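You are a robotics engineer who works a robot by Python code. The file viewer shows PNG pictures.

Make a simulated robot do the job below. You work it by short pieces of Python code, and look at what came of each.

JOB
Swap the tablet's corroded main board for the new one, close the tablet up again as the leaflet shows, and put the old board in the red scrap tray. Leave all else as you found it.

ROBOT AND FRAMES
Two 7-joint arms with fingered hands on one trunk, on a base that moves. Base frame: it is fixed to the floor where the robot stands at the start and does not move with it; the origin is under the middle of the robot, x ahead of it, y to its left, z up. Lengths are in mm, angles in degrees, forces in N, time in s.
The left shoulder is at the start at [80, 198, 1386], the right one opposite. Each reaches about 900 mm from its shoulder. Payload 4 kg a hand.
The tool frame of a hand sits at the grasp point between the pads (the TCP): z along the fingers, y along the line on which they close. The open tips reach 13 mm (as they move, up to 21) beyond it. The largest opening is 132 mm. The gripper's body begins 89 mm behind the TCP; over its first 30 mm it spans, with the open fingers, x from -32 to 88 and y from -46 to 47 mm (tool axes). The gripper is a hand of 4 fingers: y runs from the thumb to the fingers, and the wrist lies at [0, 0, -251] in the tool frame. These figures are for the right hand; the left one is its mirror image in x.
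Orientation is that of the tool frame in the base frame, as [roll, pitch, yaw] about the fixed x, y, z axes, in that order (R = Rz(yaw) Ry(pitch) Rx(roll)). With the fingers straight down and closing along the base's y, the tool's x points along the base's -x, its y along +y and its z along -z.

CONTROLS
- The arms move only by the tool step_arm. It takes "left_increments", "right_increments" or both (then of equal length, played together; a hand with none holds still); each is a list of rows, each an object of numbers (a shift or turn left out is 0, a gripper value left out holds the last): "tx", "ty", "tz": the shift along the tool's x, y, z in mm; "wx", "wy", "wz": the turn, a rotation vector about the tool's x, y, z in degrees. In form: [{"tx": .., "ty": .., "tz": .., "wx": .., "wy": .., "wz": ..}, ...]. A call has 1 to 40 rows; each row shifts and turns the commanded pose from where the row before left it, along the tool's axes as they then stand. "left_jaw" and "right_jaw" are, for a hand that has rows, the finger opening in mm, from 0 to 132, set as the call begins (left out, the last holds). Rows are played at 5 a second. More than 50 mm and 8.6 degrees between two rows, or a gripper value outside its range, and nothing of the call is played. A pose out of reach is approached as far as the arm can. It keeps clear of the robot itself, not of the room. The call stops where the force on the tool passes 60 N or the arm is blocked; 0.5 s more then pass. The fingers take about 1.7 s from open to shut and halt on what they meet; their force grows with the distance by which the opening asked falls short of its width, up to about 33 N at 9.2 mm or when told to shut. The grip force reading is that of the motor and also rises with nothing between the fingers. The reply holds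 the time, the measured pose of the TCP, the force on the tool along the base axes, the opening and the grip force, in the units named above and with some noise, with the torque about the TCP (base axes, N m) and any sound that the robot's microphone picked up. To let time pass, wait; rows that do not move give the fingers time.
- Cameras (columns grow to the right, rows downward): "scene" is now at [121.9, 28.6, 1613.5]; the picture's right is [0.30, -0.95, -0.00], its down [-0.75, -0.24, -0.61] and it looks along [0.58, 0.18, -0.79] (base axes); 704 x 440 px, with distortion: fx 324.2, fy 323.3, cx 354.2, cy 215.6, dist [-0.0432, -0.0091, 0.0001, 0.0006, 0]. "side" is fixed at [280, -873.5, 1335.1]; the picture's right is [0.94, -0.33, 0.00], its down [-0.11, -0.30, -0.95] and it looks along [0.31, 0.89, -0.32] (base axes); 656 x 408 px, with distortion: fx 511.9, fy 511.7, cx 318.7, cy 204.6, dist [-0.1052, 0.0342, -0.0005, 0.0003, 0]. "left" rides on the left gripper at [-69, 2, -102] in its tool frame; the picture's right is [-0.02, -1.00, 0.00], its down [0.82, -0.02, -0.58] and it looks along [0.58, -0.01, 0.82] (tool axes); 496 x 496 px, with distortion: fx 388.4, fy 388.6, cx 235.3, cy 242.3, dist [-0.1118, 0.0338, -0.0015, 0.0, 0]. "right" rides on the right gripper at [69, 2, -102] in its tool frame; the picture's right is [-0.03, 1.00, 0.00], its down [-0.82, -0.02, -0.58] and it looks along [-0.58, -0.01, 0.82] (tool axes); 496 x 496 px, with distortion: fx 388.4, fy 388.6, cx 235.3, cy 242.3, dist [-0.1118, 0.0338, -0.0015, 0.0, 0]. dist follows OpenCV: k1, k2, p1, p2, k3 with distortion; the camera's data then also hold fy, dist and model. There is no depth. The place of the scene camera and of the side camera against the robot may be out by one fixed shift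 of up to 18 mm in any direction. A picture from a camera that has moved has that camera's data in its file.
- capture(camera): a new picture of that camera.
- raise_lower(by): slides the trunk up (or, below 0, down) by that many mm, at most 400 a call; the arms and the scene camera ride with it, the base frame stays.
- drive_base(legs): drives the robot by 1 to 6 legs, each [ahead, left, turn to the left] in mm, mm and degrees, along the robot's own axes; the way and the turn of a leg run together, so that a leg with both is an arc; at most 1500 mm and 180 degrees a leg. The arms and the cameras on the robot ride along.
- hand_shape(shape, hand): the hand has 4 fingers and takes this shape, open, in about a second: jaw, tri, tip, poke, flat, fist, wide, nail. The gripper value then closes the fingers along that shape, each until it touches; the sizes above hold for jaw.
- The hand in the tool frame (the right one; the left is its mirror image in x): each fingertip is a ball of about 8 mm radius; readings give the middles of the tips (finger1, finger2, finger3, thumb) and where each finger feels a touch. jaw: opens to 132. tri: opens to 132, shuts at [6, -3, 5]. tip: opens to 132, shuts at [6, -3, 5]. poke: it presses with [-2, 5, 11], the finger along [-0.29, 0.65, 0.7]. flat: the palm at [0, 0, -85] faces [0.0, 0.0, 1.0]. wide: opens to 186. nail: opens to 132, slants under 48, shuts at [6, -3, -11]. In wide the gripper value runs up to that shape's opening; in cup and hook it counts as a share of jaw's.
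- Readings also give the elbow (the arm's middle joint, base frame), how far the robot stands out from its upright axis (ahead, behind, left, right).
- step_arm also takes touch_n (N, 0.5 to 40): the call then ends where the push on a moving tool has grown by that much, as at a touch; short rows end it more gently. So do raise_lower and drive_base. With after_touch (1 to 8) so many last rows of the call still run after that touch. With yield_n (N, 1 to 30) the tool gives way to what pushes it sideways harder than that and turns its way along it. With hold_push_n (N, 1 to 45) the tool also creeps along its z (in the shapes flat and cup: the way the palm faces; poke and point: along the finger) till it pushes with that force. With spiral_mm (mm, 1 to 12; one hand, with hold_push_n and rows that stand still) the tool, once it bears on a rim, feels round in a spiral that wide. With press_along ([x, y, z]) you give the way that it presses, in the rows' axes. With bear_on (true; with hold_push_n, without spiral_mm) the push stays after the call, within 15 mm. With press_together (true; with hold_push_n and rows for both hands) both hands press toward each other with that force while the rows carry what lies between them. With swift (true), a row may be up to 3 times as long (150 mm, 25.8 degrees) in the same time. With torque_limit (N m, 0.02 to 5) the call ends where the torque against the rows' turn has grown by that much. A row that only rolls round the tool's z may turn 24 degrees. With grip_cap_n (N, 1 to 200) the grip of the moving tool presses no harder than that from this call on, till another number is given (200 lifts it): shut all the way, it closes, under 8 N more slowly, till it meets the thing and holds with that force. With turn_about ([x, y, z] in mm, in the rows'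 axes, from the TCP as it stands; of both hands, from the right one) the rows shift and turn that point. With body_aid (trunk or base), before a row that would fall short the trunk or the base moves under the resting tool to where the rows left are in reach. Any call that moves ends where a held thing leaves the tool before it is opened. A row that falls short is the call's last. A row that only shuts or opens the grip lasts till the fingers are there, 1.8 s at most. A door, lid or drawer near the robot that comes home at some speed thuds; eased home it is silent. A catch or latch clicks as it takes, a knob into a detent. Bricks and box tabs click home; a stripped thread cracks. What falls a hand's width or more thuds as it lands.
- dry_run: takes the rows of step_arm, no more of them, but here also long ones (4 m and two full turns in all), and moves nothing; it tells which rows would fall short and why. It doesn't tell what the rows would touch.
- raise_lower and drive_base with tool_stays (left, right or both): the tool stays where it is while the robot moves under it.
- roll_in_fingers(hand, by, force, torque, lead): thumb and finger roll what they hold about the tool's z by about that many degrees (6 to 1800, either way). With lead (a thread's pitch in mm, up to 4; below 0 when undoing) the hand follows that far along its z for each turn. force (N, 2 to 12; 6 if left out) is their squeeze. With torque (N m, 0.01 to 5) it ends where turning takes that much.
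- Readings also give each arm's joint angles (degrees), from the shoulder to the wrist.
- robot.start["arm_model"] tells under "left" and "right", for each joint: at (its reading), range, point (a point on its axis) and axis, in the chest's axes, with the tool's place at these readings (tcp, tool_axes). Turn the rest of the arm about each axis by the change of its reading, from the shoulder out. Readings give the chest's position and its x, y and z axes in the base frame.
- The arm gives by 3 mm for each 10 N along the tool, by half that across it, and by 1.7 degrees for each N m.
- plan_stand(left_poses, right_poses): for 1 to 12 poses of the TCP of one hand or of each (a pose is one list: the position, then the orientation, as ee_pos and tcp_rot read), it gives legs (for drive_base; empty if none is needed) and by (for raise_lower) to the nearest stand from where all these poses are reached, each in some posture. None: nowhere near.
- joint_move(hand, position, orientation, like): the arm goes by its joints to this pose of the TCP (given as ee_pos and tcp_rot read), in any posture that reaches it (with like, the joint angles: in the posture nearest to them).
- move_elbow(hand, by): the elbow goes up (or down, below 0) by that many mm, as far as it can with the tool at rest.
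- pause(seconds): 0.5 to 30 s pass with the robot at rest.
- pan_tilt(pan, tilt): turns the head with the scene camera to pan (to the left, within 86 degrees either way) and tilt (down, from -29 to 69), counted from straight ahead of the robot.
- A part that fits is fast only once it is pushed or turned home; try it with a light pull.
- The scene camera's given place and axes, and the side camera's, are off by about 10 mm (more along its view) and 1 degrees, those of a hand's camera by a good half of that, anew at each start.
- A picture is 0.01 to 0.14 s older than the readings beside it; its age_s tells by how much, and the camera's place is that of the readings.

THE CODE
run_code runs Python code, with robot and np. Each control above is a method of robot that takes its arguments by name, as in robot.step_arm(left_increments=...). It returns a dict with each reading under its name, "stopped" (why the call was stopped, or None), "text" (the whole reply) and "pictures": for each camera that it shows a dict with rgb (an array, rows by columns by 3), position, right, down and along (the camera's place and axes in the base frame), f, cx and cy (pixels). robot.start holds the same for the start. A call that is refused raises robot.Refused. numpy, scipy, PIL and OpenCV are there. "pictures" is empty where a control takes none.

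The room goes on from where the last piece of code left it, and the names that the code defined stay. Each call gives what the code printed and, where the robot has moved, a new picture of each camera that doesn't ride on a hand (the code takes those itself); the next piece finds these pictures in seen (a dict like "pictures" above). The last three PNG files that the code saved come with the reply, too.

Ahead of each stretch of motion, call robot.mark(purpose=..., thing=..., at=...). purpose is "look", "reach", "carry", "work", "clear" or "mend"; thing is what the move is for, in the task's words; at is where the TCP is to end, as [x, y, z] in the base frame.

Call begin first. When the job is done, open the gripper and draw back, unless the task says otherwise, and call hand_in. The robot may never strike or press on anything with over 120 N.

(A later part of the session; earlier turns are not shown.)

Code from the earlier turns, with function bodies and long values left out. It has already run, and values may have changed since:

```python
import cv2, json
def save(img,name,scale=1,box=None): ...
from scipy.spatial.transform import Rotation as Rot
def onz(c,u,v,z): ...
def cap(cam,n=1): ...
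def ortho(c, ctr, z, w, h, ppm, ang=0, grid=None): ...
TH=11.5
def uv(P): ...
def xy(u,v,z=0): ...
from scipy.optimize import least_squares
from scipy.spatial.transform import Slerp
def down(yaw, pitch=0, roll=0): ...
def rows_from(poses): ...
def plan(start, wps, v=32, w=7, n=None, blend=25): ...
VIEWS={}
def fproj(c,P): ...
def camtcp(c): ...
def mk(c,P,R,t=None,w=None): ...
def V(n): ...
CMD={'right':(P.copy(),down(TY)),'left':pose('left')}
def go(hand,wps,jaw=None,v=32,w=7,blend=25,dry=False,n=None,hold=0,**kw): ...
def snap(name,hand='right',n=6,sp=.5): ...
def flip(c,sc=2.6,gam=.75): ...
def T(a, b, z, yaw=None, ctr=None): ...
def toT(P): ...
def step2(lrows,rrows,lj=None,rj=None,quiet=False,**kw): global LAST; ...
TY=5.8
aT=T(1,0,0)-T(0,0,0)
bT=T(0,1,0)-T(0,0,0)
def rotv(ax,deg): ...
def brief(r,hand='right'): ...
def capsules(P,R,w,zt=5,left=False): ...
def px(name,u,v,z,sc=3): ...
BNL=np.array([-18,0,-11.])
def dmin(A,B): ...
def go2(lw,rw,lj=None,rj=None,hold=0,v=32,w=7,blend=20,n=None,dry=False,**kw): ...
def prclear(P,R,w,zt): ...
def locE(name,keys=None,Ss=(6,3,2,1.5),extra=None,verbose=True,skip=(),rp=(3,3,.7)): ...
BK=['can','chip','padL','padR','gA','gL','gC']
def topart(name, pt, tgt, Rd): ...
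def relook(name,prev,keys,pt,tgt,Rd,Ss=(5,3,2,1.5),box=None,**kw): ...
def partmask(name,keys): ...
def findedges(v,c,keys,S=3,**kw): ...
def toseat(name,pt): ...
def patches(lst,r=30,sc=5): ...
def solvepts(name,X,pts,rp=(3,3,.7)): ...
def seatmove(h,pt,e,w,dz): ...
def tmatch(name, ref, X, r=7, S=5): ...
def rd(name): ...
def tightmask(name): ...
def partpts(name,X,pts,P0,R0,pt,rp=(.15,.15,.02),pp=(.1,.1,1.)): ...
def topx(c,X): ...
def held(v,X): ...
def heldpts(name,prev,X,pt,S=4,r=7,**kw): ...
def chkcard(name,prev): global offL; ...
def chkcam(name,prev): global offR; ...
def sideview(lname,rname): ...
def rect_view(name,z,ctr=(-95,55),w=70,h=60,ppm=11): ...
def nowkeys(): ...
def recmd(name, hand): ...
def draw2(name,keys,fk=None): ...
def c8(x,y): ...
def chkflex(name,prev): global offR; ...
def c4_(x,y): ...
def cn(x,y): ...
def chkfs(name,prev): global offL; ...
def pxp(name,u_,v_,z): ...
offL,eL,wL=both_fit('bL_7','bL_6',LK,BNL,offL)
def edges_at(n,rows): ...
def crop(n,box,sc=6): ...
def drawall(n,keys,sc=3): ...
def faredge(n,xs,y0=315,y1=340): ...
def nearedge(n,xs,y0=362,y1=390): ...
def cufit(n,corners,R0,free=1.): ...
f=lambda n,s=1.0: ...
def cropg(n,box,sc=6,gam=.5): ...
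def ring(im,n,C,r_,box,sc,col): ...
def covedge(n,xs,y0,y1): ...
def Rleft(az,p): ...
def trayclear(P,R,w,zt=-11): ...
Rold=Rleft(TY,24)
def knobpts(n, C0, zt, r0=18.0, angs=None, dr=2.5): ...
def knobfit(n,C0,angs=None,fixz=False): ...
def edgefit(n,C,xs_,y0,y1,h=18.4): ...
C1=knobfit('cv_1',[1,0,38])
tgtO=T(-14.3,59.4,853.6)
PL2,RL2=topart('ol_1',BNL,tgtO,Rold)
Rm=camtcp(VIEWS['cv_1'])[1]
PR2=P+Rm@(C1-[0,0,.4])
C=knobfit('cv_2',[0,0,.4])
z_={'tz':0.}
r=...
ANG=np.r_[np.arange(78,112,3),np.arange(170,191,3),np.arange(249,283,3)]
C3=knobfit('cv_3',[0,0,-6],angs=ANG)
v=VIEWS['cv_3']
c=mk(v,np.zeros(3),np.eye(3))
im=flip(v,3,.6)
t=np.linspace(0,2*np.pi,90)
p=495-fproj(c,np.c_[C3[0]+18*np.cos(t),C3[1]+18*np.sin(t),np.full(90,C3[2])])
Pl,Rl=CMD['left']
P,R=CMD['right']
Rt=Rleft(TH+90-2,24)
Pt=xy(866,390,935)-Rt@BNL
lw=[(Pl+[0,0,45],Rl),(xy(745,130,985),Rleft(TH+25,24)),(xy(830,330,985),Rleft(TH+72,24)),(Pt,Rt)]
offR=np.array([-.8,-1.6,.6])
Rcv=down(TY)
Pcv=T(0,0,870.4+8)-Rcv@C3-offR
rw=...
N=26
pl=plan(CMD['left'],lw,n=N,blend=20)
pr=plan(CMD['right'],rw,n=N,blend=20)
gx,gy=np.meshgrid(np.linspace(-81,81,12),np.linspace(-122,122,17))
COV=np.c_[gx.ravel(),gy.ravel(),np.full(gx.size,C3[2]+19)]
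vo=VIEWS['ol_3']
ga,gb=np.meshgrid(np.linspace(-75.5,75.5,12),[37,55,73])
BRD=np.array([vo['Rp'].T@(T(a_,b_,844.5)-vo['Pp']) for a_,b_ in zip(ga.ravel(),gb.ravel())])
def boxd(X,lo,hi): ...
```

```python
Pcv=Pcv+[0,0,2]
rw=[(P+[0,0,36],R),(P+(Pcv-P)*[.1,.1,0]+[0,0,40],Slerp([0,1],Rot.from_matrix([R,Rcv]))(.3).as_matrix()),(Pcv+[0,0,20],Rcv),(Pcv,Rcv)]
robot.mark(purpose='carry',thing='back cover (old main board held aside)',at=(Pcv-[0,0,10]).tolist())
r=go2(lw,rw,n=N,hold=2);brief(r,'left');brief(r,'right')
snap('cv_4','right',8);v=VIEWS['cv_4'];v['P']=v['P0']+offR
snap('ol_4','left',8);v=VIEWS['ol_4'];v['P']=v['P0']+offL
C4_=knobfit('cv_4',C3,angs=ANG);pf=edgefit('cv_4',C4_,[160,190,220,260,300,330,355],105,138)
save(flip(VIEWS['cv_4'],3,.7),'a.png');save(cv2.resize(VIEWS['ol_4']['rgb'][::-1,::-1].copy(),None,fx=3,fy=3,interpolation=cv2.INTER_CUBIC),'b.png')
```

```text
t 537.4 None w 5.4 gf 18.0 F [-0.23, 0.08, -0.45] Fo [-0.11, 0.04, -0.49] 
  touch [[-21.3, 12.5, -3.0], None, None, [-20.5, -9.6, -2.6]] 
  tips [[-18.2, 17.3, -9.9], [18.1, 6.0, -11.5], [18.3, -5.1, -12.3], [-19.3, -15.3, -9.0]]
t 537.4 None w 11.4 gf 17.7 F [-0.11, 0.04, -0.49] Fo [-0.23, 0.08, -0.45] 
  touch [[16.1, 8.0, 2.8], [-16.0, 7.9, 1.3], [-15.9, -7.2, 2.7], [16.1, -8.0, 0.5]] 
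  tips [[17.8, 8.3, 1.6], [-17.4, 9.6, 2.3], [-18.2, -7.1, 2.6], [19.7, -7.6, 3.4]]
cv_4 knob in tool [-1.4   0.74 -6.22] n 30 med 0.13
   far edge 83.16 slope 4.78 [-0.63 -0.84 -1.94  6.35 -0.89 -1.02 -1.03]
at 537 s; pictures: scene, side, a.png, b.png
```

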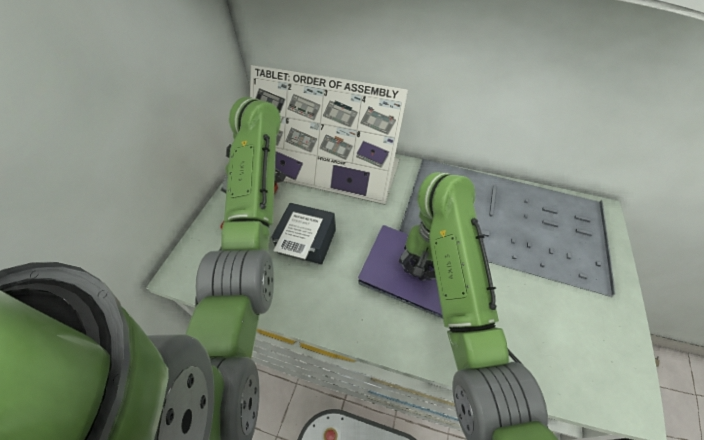

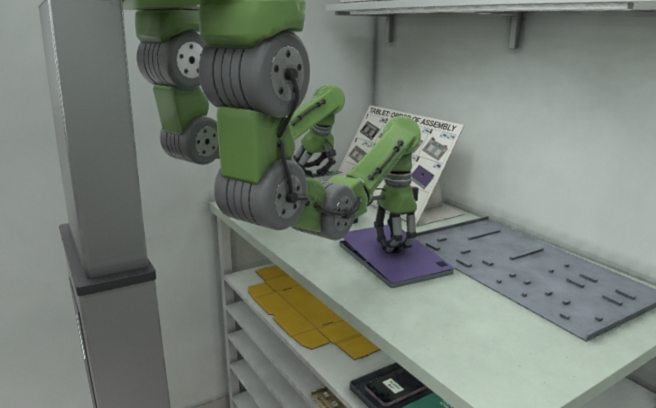

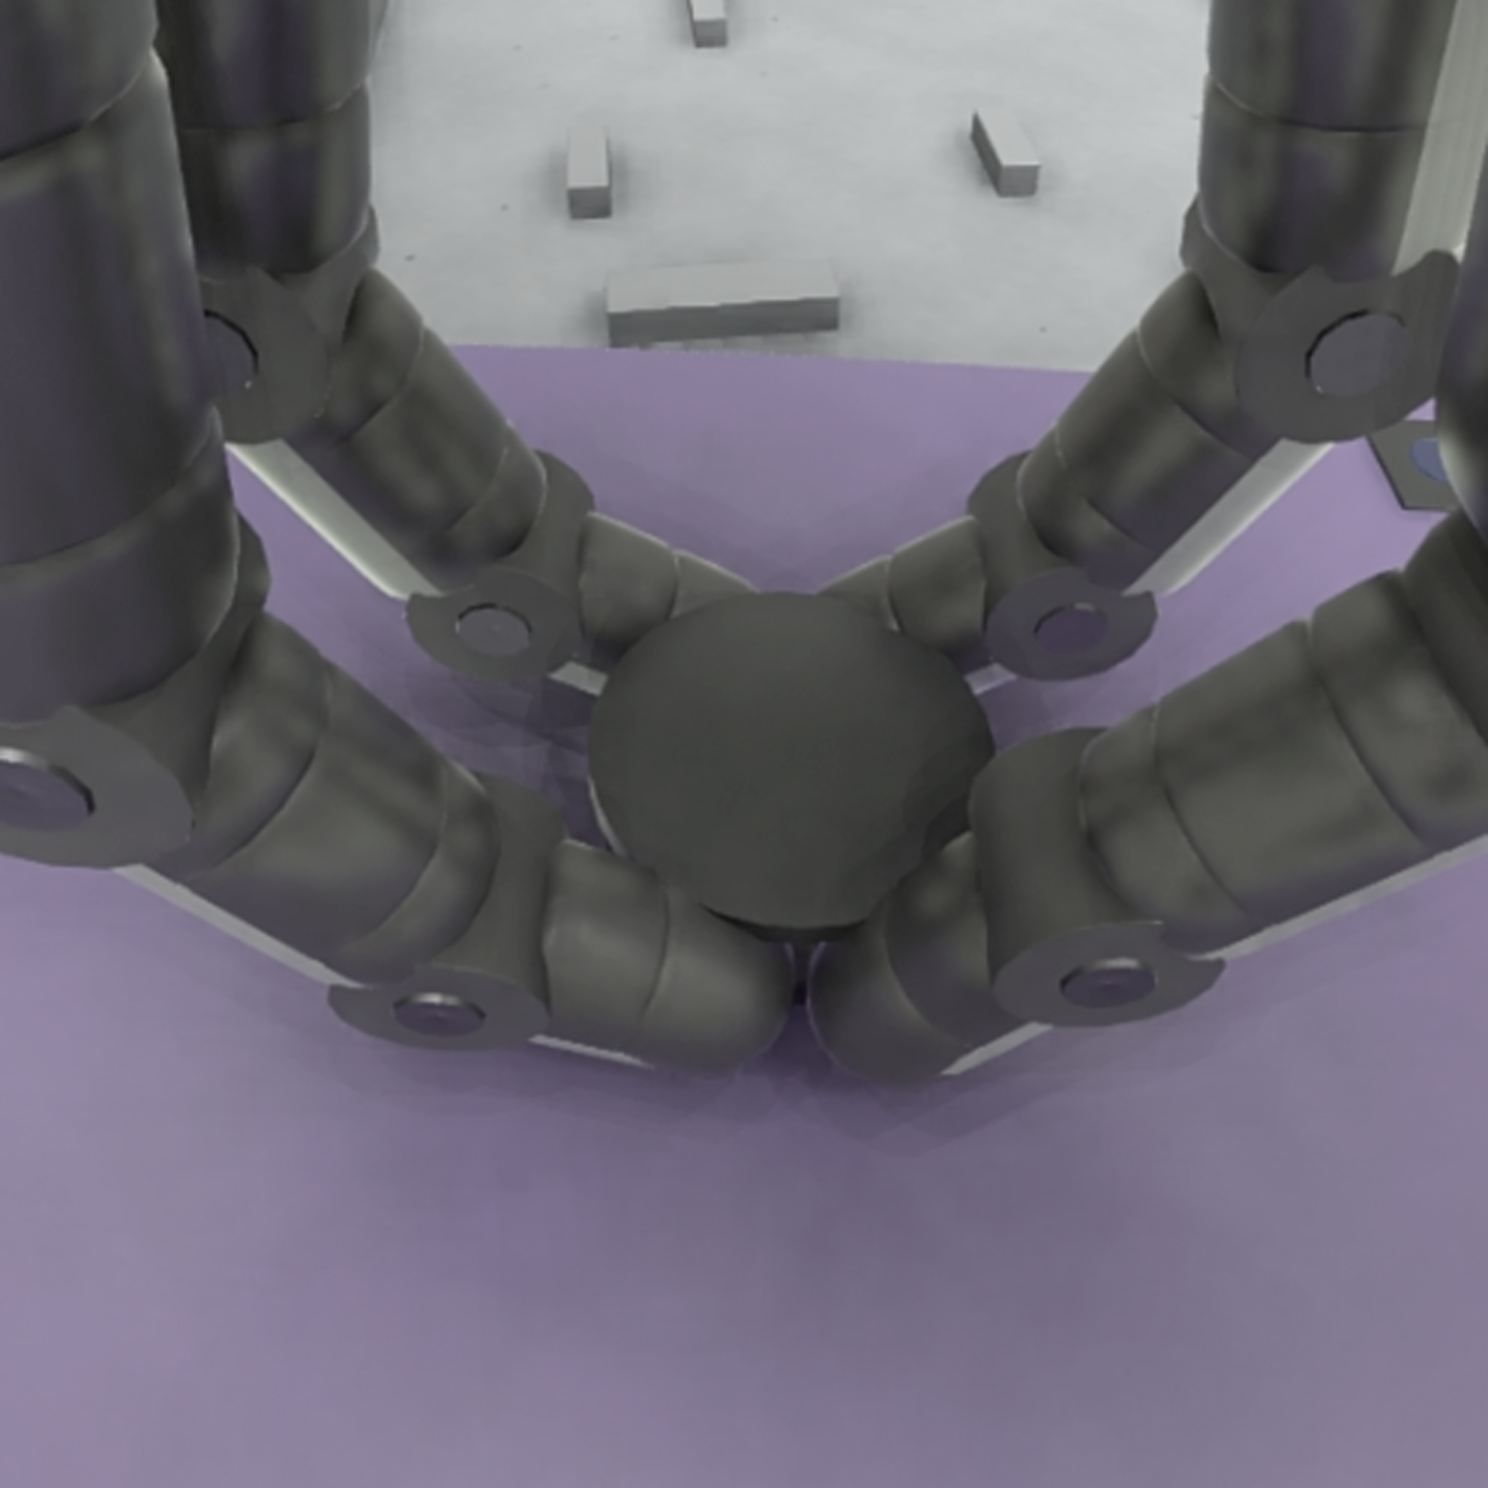

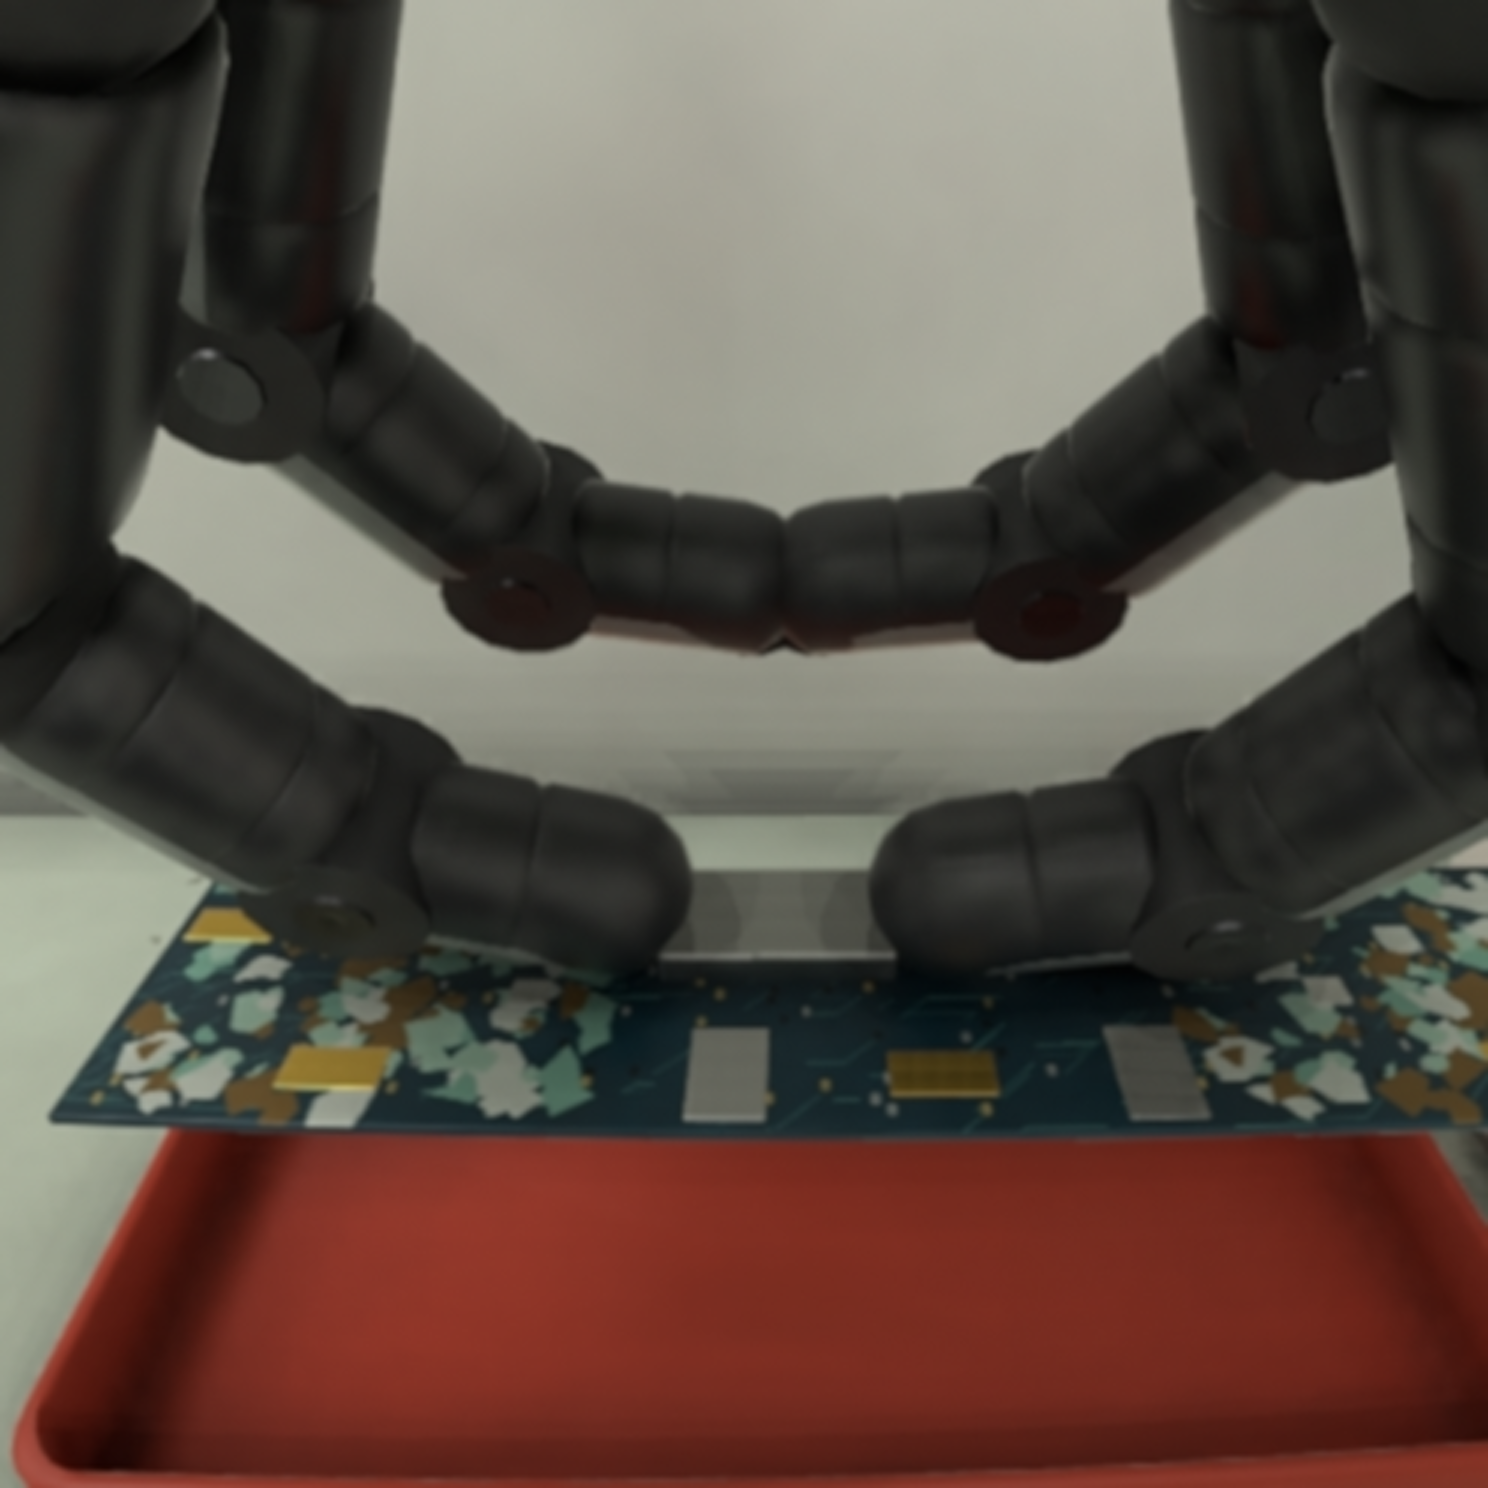

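```python
XM=np.array([px('cu_7',u_,w_,844.6) for u_,w_ in[(598,1015),(864,996),(566,848),(608,845),(1034,815),(1074,812),(706,646),(739,644),(384,891),(493,831),(1101,990)]])
print(np.round([toT(x) for x in XM],1))
for n in('cu_5','cu_6'):
    tmatch(n,'cu_7',XM[[0,1,2,3,4,5]],S=4,r=5)
pts=tmatch('cv_4','cu_7',XM,S=7,r=5)
man=[(611,345),(839,328),(571,217),(611,215),(1001,194),(1036,193),(694,46),(727,45),(410,257),(504,207),(1043,329)]
print(np.round(np.array(pts)-man,1))
solvepts('cv_4',XM,man);v=VIEWS['cv_4'];print(toT(v['P']),np.round(Rot.from_matrix(v['R']@down(TY).T).as_rotvec(degrees=True),2))
sd_=cap('side',10);save(cv2.resize(np.clip((sd_['rgb'][215:300,330:465]/255.)**.7*270,0,255).astype(np.uint8),None,fx=11,fy=11,interpolation=cv2.INTER_CUBIC),'b.png')
save(np.hstack([cropg('cv_2',(436,120,496,190),10,.6),cropg('cv_4',(436,120,496,190),10,.6)]),'a.png')
```

```text
[[-27.7 111.8 844.6]
 [ 11.9 114.8 844.6]
 [-38.2 153.9 844.6]
 [-30.8 154.6 844.6]
 [ 46.8 161.4 844.6]
 [ 54.5 162.1 844.6]
 [-16.3 234.  844.6]
 [ -8.5 234.8 844.6]
 [-68.  142.3 844.6]
 [-52.5 159.6 844.6]
 [ 47.8 114.7 844.6]]
   match 0.99 [-1.   0.5]   match 0.99 [-1.25  0.5 ]   match 0.94 [-1.5  0.5]   match 0.87 [0.  0.5]   match 0.93 [ 4.  -2.5]   match 0.68 [-4.   -1.25]
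   match 0.99 [-1.    0.25]   match 0.99 [-1.5   0.25]   match 0.72 [ 4.  -2.5]   match 0.70 [4.   3.25]   match 0.27 [0.25 4.  ]   match 0.09 [4.  2.5]
   match 0.96 [-1.5 -0.5]   match 0.99 [-0.75  0.25]   match 0.99 [-1.    0.25]   match 0.99 [-1.    0.25]   match 0.99 [-0.5  0. ]   match 0.99 [0. 0.]   match 0.99 [-0.75 -0.25]   match 0.99 [-0.5  -0.25]   match 0.96 [-1.25  0.  ]   match 0.95 [-1.  0.]   match 0.85 [-0.5   0.25]
[[ 0.3  1.1]
 [-0.4  1.6]
 [ 1.2  1.4]
 [-0.5  0.5]
 [-0.3  0.9]
 [ 0.4  0.4]
 [ 1.6  0.4]
 [ 0.4 -0.4]
 [ 1.  -0.2]
 [-0.2 -0.2]
 [ 0.4  0.5]]
res [ 0.16  0.5   0.02 -0.35 -0.32 -0.61  0.29 -0.29  0.35 -0.05 -0.32  0.1
 -0.07  0.    0.12  0.29 -0.24  0.18  0.15  0.13 -0.14  0.12] vis-cmd [-1.85 -0.79  0.97] [-0.02 -0.02 -0.18]
[  0.6   -1.24 873.98] [ 0.38 -0.27 -0.16]
at 537 s; pictures: b.png, a.png
```

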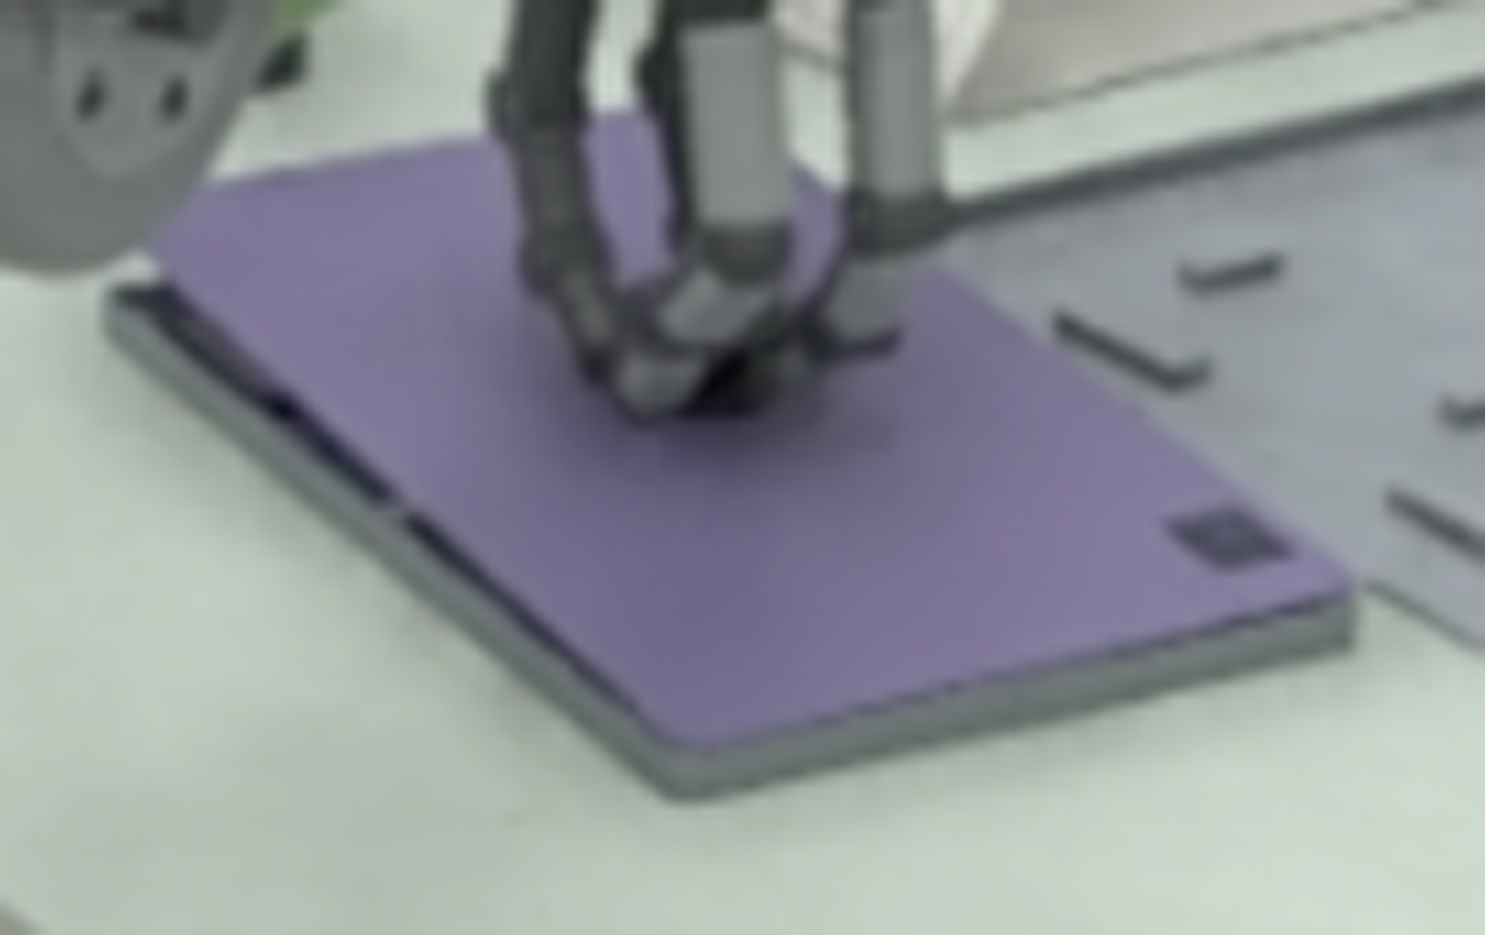

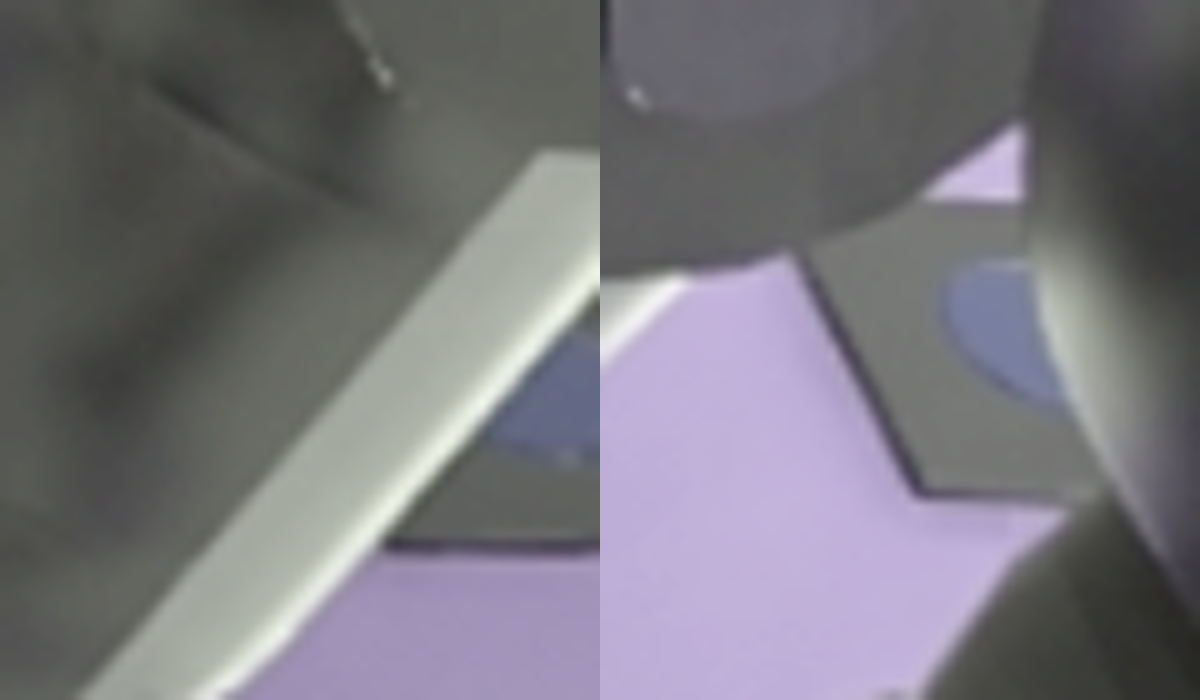

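```python
def covedge2(n,xs,y0,y1):
    im=VIEWS[n]['rgb'][::-1,::-1].astype(float);o=[]
    for x in xs:
        l=im[y0:y1,x-2:x+3].mean(1);s=(l[:,2]-l[:,1])/(l.sum(1)+30);k0=np.argmax(np.gradient(s)[2:-2])+2
        g=l[:,1];d=np.abs(np.gradient(g));k_=k0-1+np.argmax(d[k0-1:k0+2]);den=(d[k_-1]-2*d[k_]+d[k_+1]);o.append((x*3+1,(y0+k_+(np.clip(.5*(d[k_-1]-d[k_+1])/den,-.7,.7) if den<0 else 0))*3+1))
    return o
U3=lambda p:(495-((p[0]+.5)/3-.5),495-((p[1]+.5)/3-.5))
c1=mk(VIEWS['cv_1'],np.zeros(3),np.eye(3));q=onz(c1,*U3((1324,696)),C1[2]+18.4)-C1
SQ=rotv([0,0,1],-.24)@q;SQ2=rotv([0,0,1],.24)@q;print(q,SQ,SQ2)
E=np.array([onz(c1,*U3(p),C1[2]+18.4)-C1 for p in covedge2('cv_1',[170,200,230,260,300,340,360],180,215)]);print((E@rotv([0,0,1],-.24).T)[:,0],(E@rotv([0,0,1],.24).T)[:,0])
save(np.hstack([cropg('cv_1',(420,195,480,245),10,.6),cropg('cv_3',(436,130,496,180),10,.6)]),'a.png')
```

```text
[-55.07 -88.65  18.4 ] [-55.45 -88.41  18.4 ] [-54.7  -88.88  18.4 ]
[-80.73 -80.77 -81.04 -81.05 -81.36 -81.4  -81.56] [-81.12 -81.03 -81.17 -81.05 -81.18 -81.05 -81.12]
at 537 s; pictures: a.png
```

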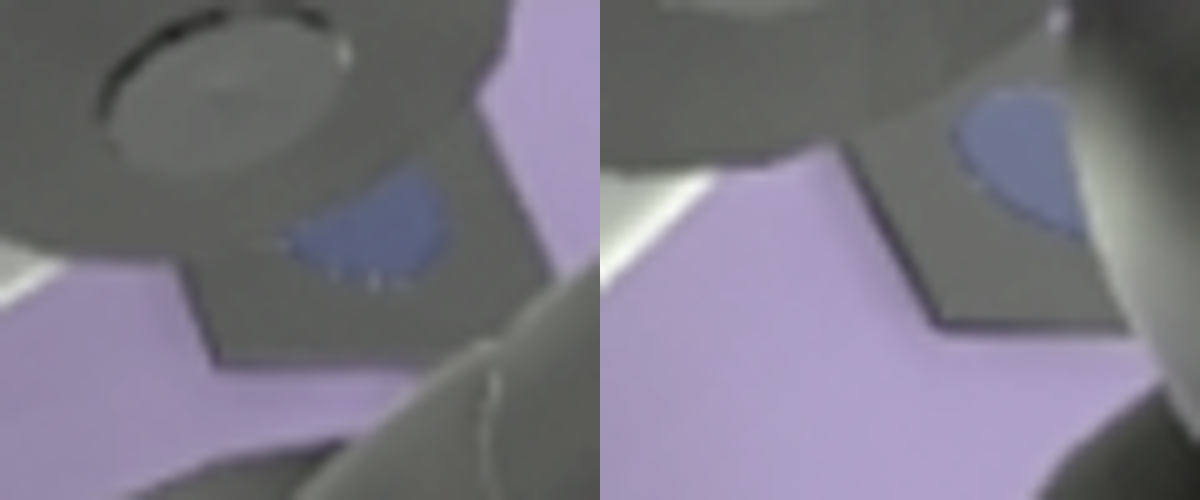

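```python
SQ=SQ2
def covfit(n,corner,C0,w0=(0,0,0),xs_=(160,175,190,285,300,320,340,355),yr=(105,138),prior=None):
    v=VIEWS[n];c=mk(v,np.zeros(3),np.eye(3));cp=np.array(c['position'])
    Ck=knobfit(n,C0,angs=ANG);kp=knobpts(n,Ck,Ck[2],angs=ANG,dr=1.2);ep=[U3(p) for p in covedge2(n,xs_,*yr)]
    rays=lambda ps:np.array([onz(c,*p,50.)-cp for p in ps]);Dk,De,Ds=rays(kp),rays(ep),rays([U3(corner)])
    def loc(x,D,z):
        Q=Rot.from_rotvec(np.radians(x[3:])).as_matrix();o=Q.T@(cp-x[:3]);d=D@Q;return o+d*((z-o[2])/d[:,2])[:,None]
    def res(x):
        o=[(np.linalg.norm(loc(x,Dk,0)[:,:2],axis=1)-18)*.7,loc(x,De,18.4)[:,0]+81.1,(loc(x,Ds,18.4)[0]-SQ)[:2]*2]
        if prior is not None:o.append((x[3:5]-prior)*2)
        return np.concatenate(o)
    r=least_squares(res,np.r_[Ck,w0],loss='soft_l1',f_scale=.15);x=r.x;cov=np.linalg.inv(r.jac.T@r.jac)
    print('  cover in tool',np.round(x,2),'sd',np.round(np.sqrt(np.diag(cov))*.12,2),'edge res',np.round(r.fun[len(kp):],2));v['cov']=x;return x
def covworld(n):
    v=VIEWS[n];x=v['cov'];Q=v['R']@Rot.from_rotvec(np.radians(x[3:])).as_matrix();C=v['P']+v['R']@x[:3];Cc=C+Q@[0,0,18.4]
    w=np.degrees(Rot.from_matrix(down(TY)@Q.T).as_rotvec())
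    print('  cover top centre',np.round(toT(Cc),2),'to level: about a %.2f b %.2f yaw %.2f'%(w@aT,w@bT,w[2]))
    print('  corners',[np.round(toT(C+Q@[sx*81.1,sy*122.3,18.4]),1) for sx in(1,-1) for sy in(1,-1)]);return Cc,w,v['R'].T@(Cc-v['P'])
covfit('cv_3',(1408.3,489.7),C3);covfit('cv_4',(1402.9,509.5),C4_)
Cc,w,ptc=covworld('cv_4')
```

```text
cv_3 knob in tool [-0.31  1.49 -6.74] n 31 med 0.10
  cover in tool [-0.21  1.33 -6.76 -1.71 -0.39 -1.29] sd [0.2  0.04 0.21 0.06 0.06 0.08] edge res [-0.05 -0.04 -0.06 -0.09  0.01  0.14  0.17  0.22 -0.14 -0.01]
cv_4 knob in tool [-1.4   0.73 -6.22] n 30 med 0.15
  cover in tool [-0.46  0.38 -7.08 -4.07 -0.45 -0.83] sd [0.22 0.04 0.22 0.06 0.06 0.08] edge res [-0.13 -0.02  0.05 -0.04  0.02  0.    0.05  0.13 -0.06 -0.01]
  cover top centre [ -1.16  -0.57 862.72] to level: about a -0.76 b -4.43 yaw -0.67
  corners [array([-122.2,  -83.2,  871. ]), array([121.7, -80.2, 852.2]), array([-124. ,   79. ,  873.3]), array([119.9,  82. , 854.4])]
at 537 s; pictures: none, as the robot has not moved
```

```python
def wallim(n,ctr,w_,h_,z=850.5,ppm=12):
    return ortho(V(n),T(*ctr,z),z,w_,h_,ppm,ang=TY,grid=5)
v=VIEWS['ol_1'];o=locE('ol_1',keys=['batR','batL','tabL','grR','grL','foamL','foamR','brk','copper'])
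v=VIEWS['ol_2'];v['P']=v['P0']+o;locE('ol_2',keys=['batR','batL','tabL','grR','grL','foamL','foamR','brk','copper'])
g=lambda im:np.clip((im/255.)**.7*270,0,255).astype(np.uint8)
ims=[wallim('cu_7',(0,80),40,24),wallim('cu_6',(0,80),40,24),wallim('k1',(0,80),40,24),wallim('ol_1',(0,-80),40,24),wallim('ol_2',(0,-80),40,24),wallim('i2',(0,-80),40,24),wallim('br_9',(-120,45),40,24),wallim('ca_7',(120,55),40,24),wallim('i2',(120,0),40,24)]
save(g(np.vstack([np.hstack(ims[i:i+3]) for i in(0,3,6)])),'a.png')
```

```text
locE ol_1 n 50 inl 46 med 0.22 vis-cmd [-0.6   0.23  1.14] rot [ 0.01 -0.36  0.15] sd [0.51 0.18 0.25 0.15]
locE ol_2 n 91 inl 80 med 0.23 vis-cmd [-1.21  1.52  1.29] rot [-0.15 -0.29 -0.79] sd [0.45 0.16 0.23 0.08]
at 537 s; pictures: a.png
```

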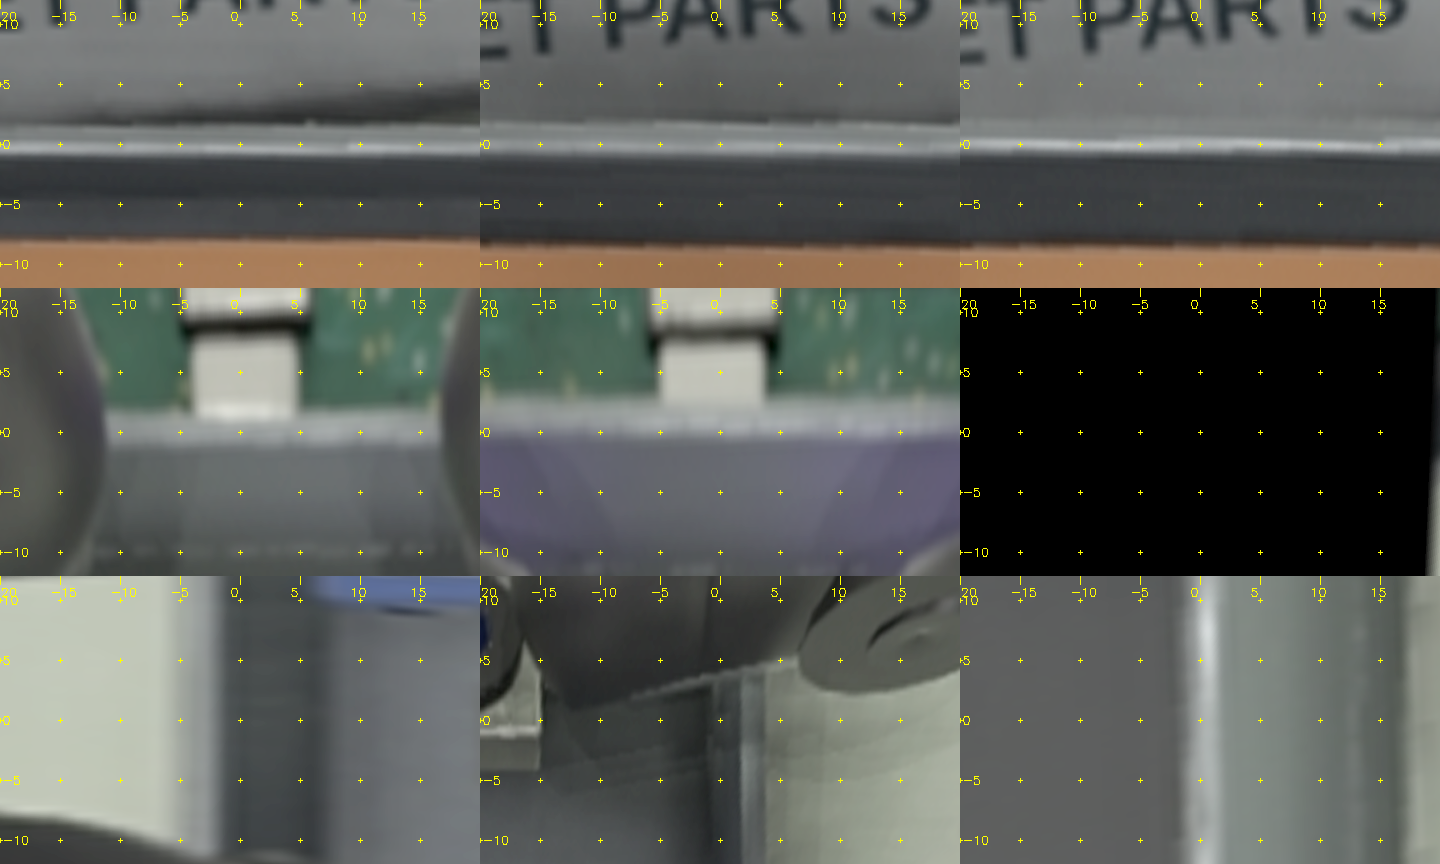

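```python
e=T(0,0,855.6)-Cc;P1,R1=seatmove('right',ptc,e,w,0)
robot.mark(purpose='work',thing='back cover',at=(P1-[0,0,3]).tolist())
P,R=CMD['right'];Pm,Rm=seatmove('right',ptc,e*[.8,.8,.25],w*.8,0)
r=go('right',[(Pm,Rm),(P1,R1)],n=6,blend=3,hold=3,quiet=True);brief(r)
offR=VIEWS['cv_4']['P']-VIEWS['cv_4']['P0']
snap('cv_5','right',8);v=VIEWS['cv_5'];v['P']=v['P0']+offR
save(flip(v,3,.7),'a.png',1,(0,0,1488,1100));save(cropg('cv_5',(436,130,496,180),12,.6),'b.png')
sd_=cap('side',10);save(cv2.resize(np.clip((sd_['rgb'][215:300,330:465]/255.)**.7*270,0,255).astype(np.uint8),None,fx=11,fy=11,interpolation=cv2.INTER_CUBIC),'c.png')
pts=tmatch('cv_5','cv_4',XM,S=7,r=5)
```

```text
t 539.7 None w 11.4 gf 17.8 F [0.08, -0.18, -0.71] Fo [-0.08, -0.14, -0.1] 
  touch [[15.9, 8.4, 2.0], [-16.2, 8.4, 0.8], [-16.4, -7.4, 2.4], [16.1, -7.4, 0.5]] 
  tips [[17.8, 8.3, 1.6], [-17.4, 9.6, 2.3], [-18.2, -7.1, 2.6], [19.7, -7.6, 3.4]]
   match 0.96 [1. 1.]   match 0.99 [1.  0.5]   match 0.99 [1.25 0.  ]   match 0.99 [1.5 0. ]   match 0.99 [1.25 0.5 ]   match 0.99 [1. 1.]   match 0.86 [-3.5   5.25]   match 0.70 [ 3.5 -0.5]   match 0.51 [-7.  -3.5]   match 0.96 [1.5  0.25]   match 0.93 [1.   0.75]
at 540 s; pictures: scene, side, a.png, b.png, c.png
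```

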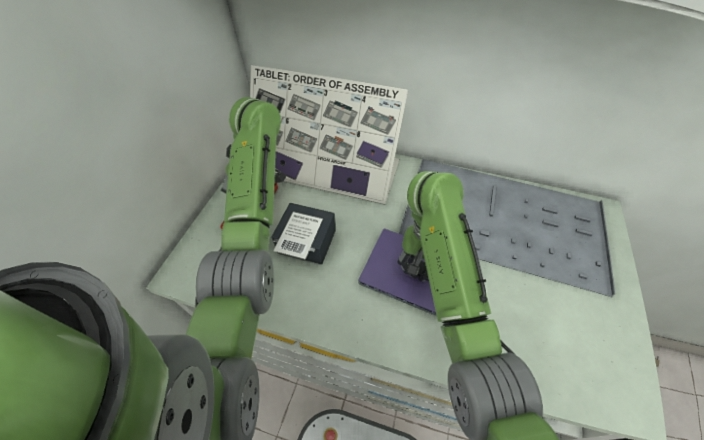

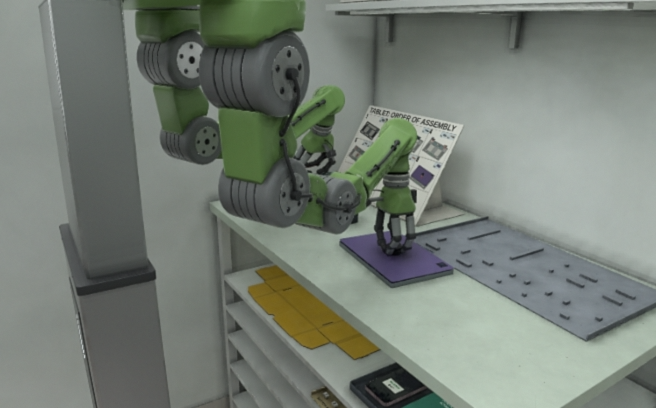

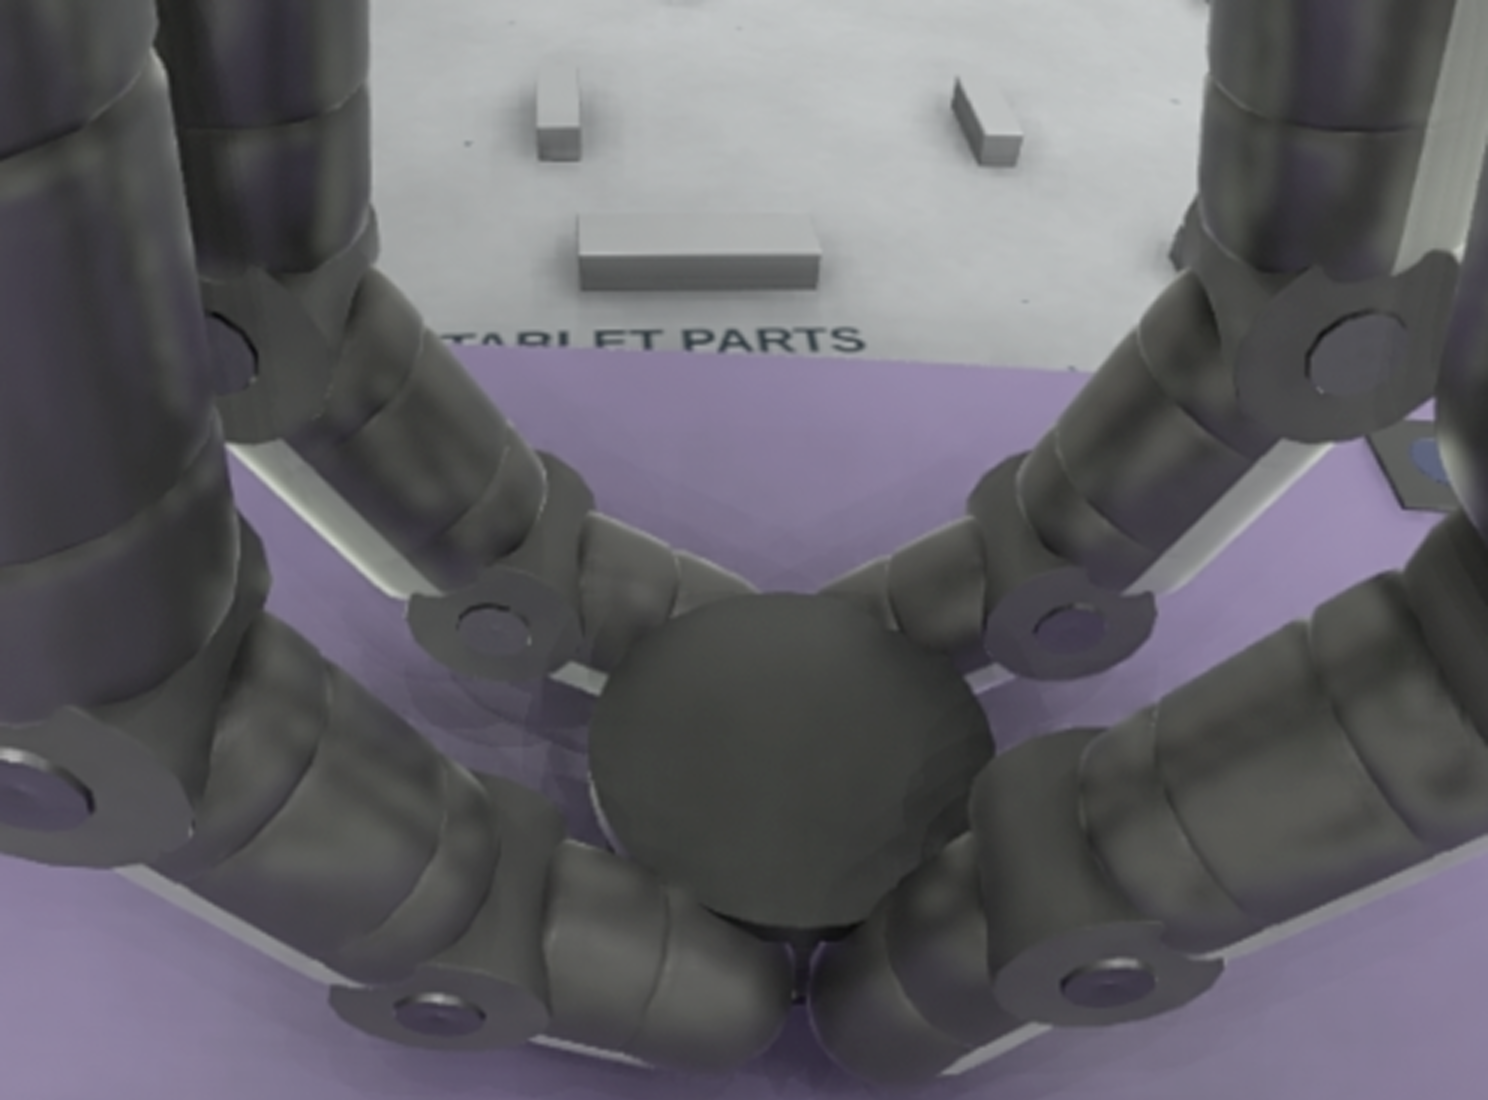

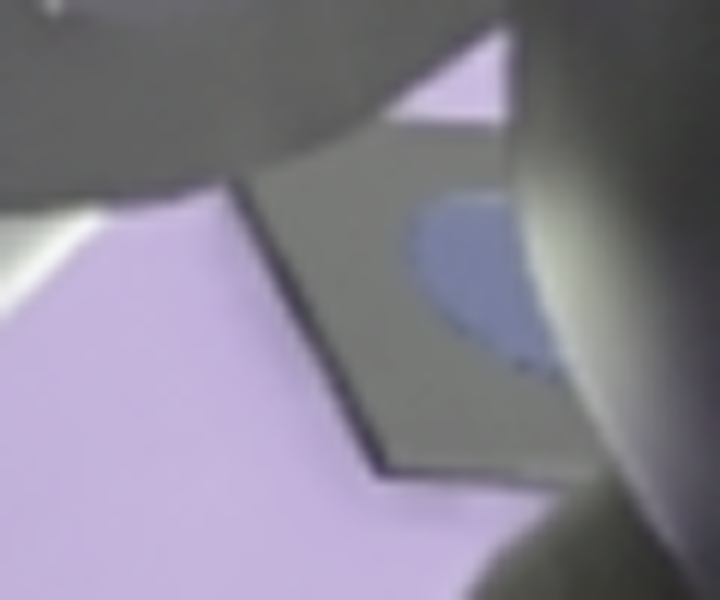

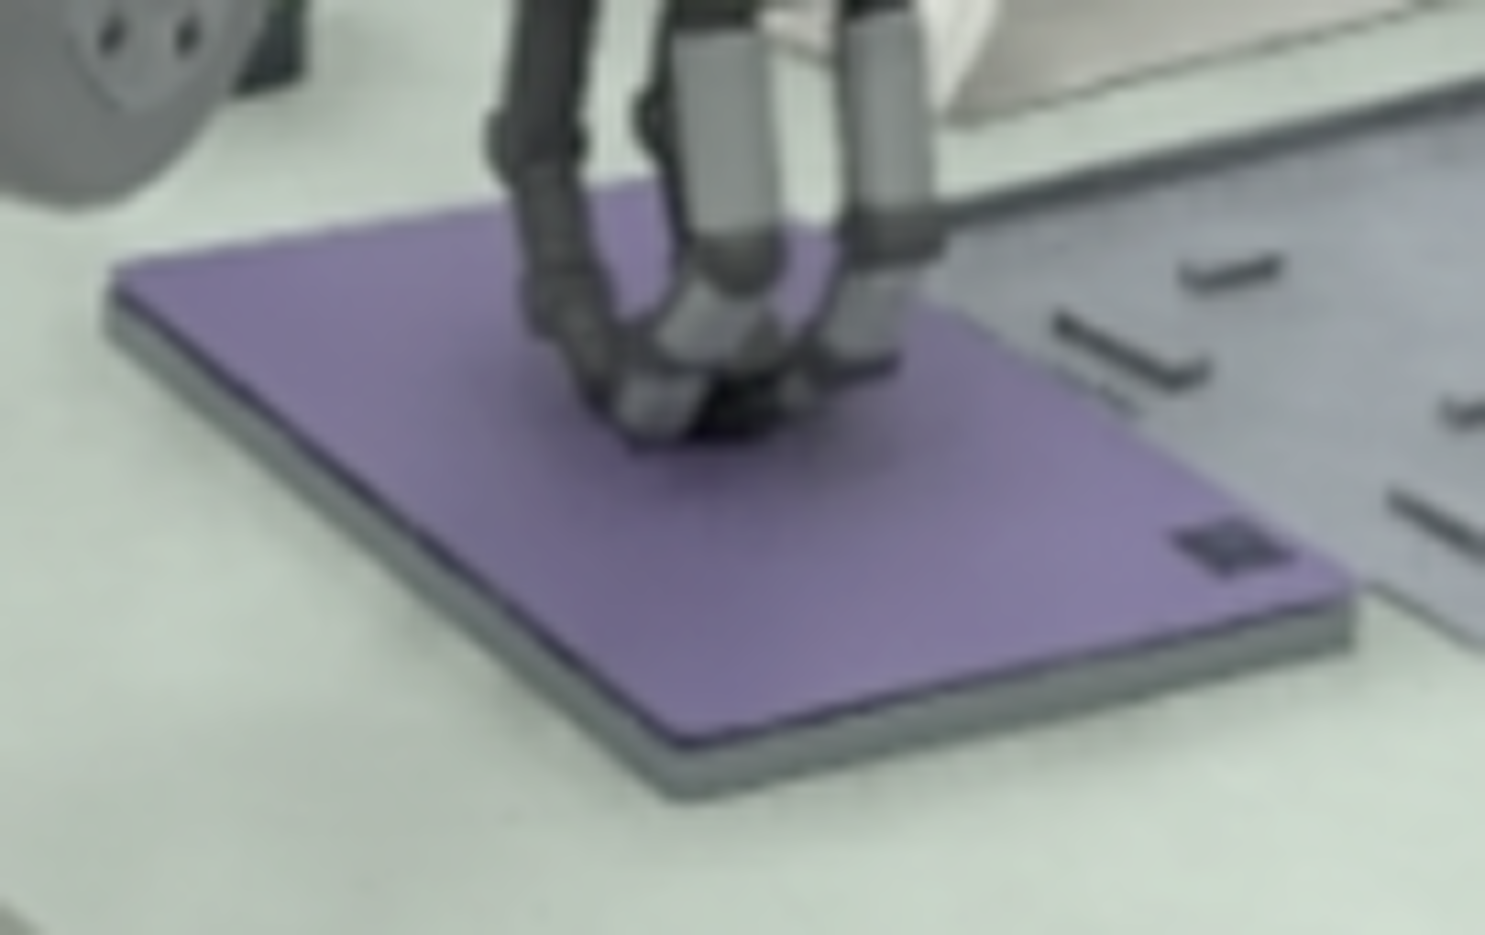

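```python
XM2=np.vstack([XM[[0,1,2,3,4,5,9,10]],[px('cu_7',850,1068,844.6),px('cu_7',760,1076,844.6)]])
pts=tmatch('cv_5','cu_7',XM2,S=5,r=5);solvepts('cv_5',XM2[:8],pts[:8])
VIEWS['cv_5']['cov']=VIEWS['cv_4']['cov'].copy();covworld('cv_5')
covfit('cv_5',((436+380/12)*3-.5,(130+479/12)*3-.5),C4_,xs_=(290,300,315,330,345,355,150,157))
Cc,w,ptc=covworld('cv_5')
```

```text
match 0.99 [1. 0.]   match 0.99 [1.25 0.25]   match 0.99 [1.25 0.  ]   match 0.99 [1.25 0.  ]   match 1.00 [1.25 0.5 ]   match 0.99 [1.25 0.5 ]   match 0.96 [1.25 0.  ]   match 0.88 [1.  0.5]   match 0.97 [1.25 0.25]   match 0.97 [1.25 0.  ]
res [ 0.07  0.05 -0.19  0.03  0.    0.02 -0.01  0.06  0.   -0.07  0.01 -0.04
  0.04 -0.04  0.09 -0.02] vis-cmd [-1.95 -0.88  0.97] [ 0.03  0.01 -0.23]
  cover top centre [  0.1   -0.12 855.59] to level: about a 0.09 b 0.08 yaw 0.20
  corners [array([-122.5,  -80.8,  855.5]), array([122.1, -81.7, 855.9]), array([-121.9,   81.4,  855.3]), array([122.7,  80.5, 855.6])]
cv_5 knob in tool [-1.42  0.72 -6.2 ] n 31 med 0.10
  cover in tool [-0.53  0.36 -6.97 -4.08 -0.52 -0.84] sd [0.22 0.04 0.22 0.06 0.06 0.08] edge res [ 0.16  0.03  0.09  0.22  0.06 -0.58 -0.97 -0.02 -0.08 -0.01]
  cover top centre [  0.13  -0.04 855.48] to level: about a 0.02 b 0.07 yaw 0.19
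  corners [array([-122.4,  -80.7,  855.4]), array([122.2, -81.5, 855.7]), array([-121.9,   81.5,  855.3]), array([122.7,  80.7, 855.6])]
at 540 s; pictures: none, as the robot has not moved
```

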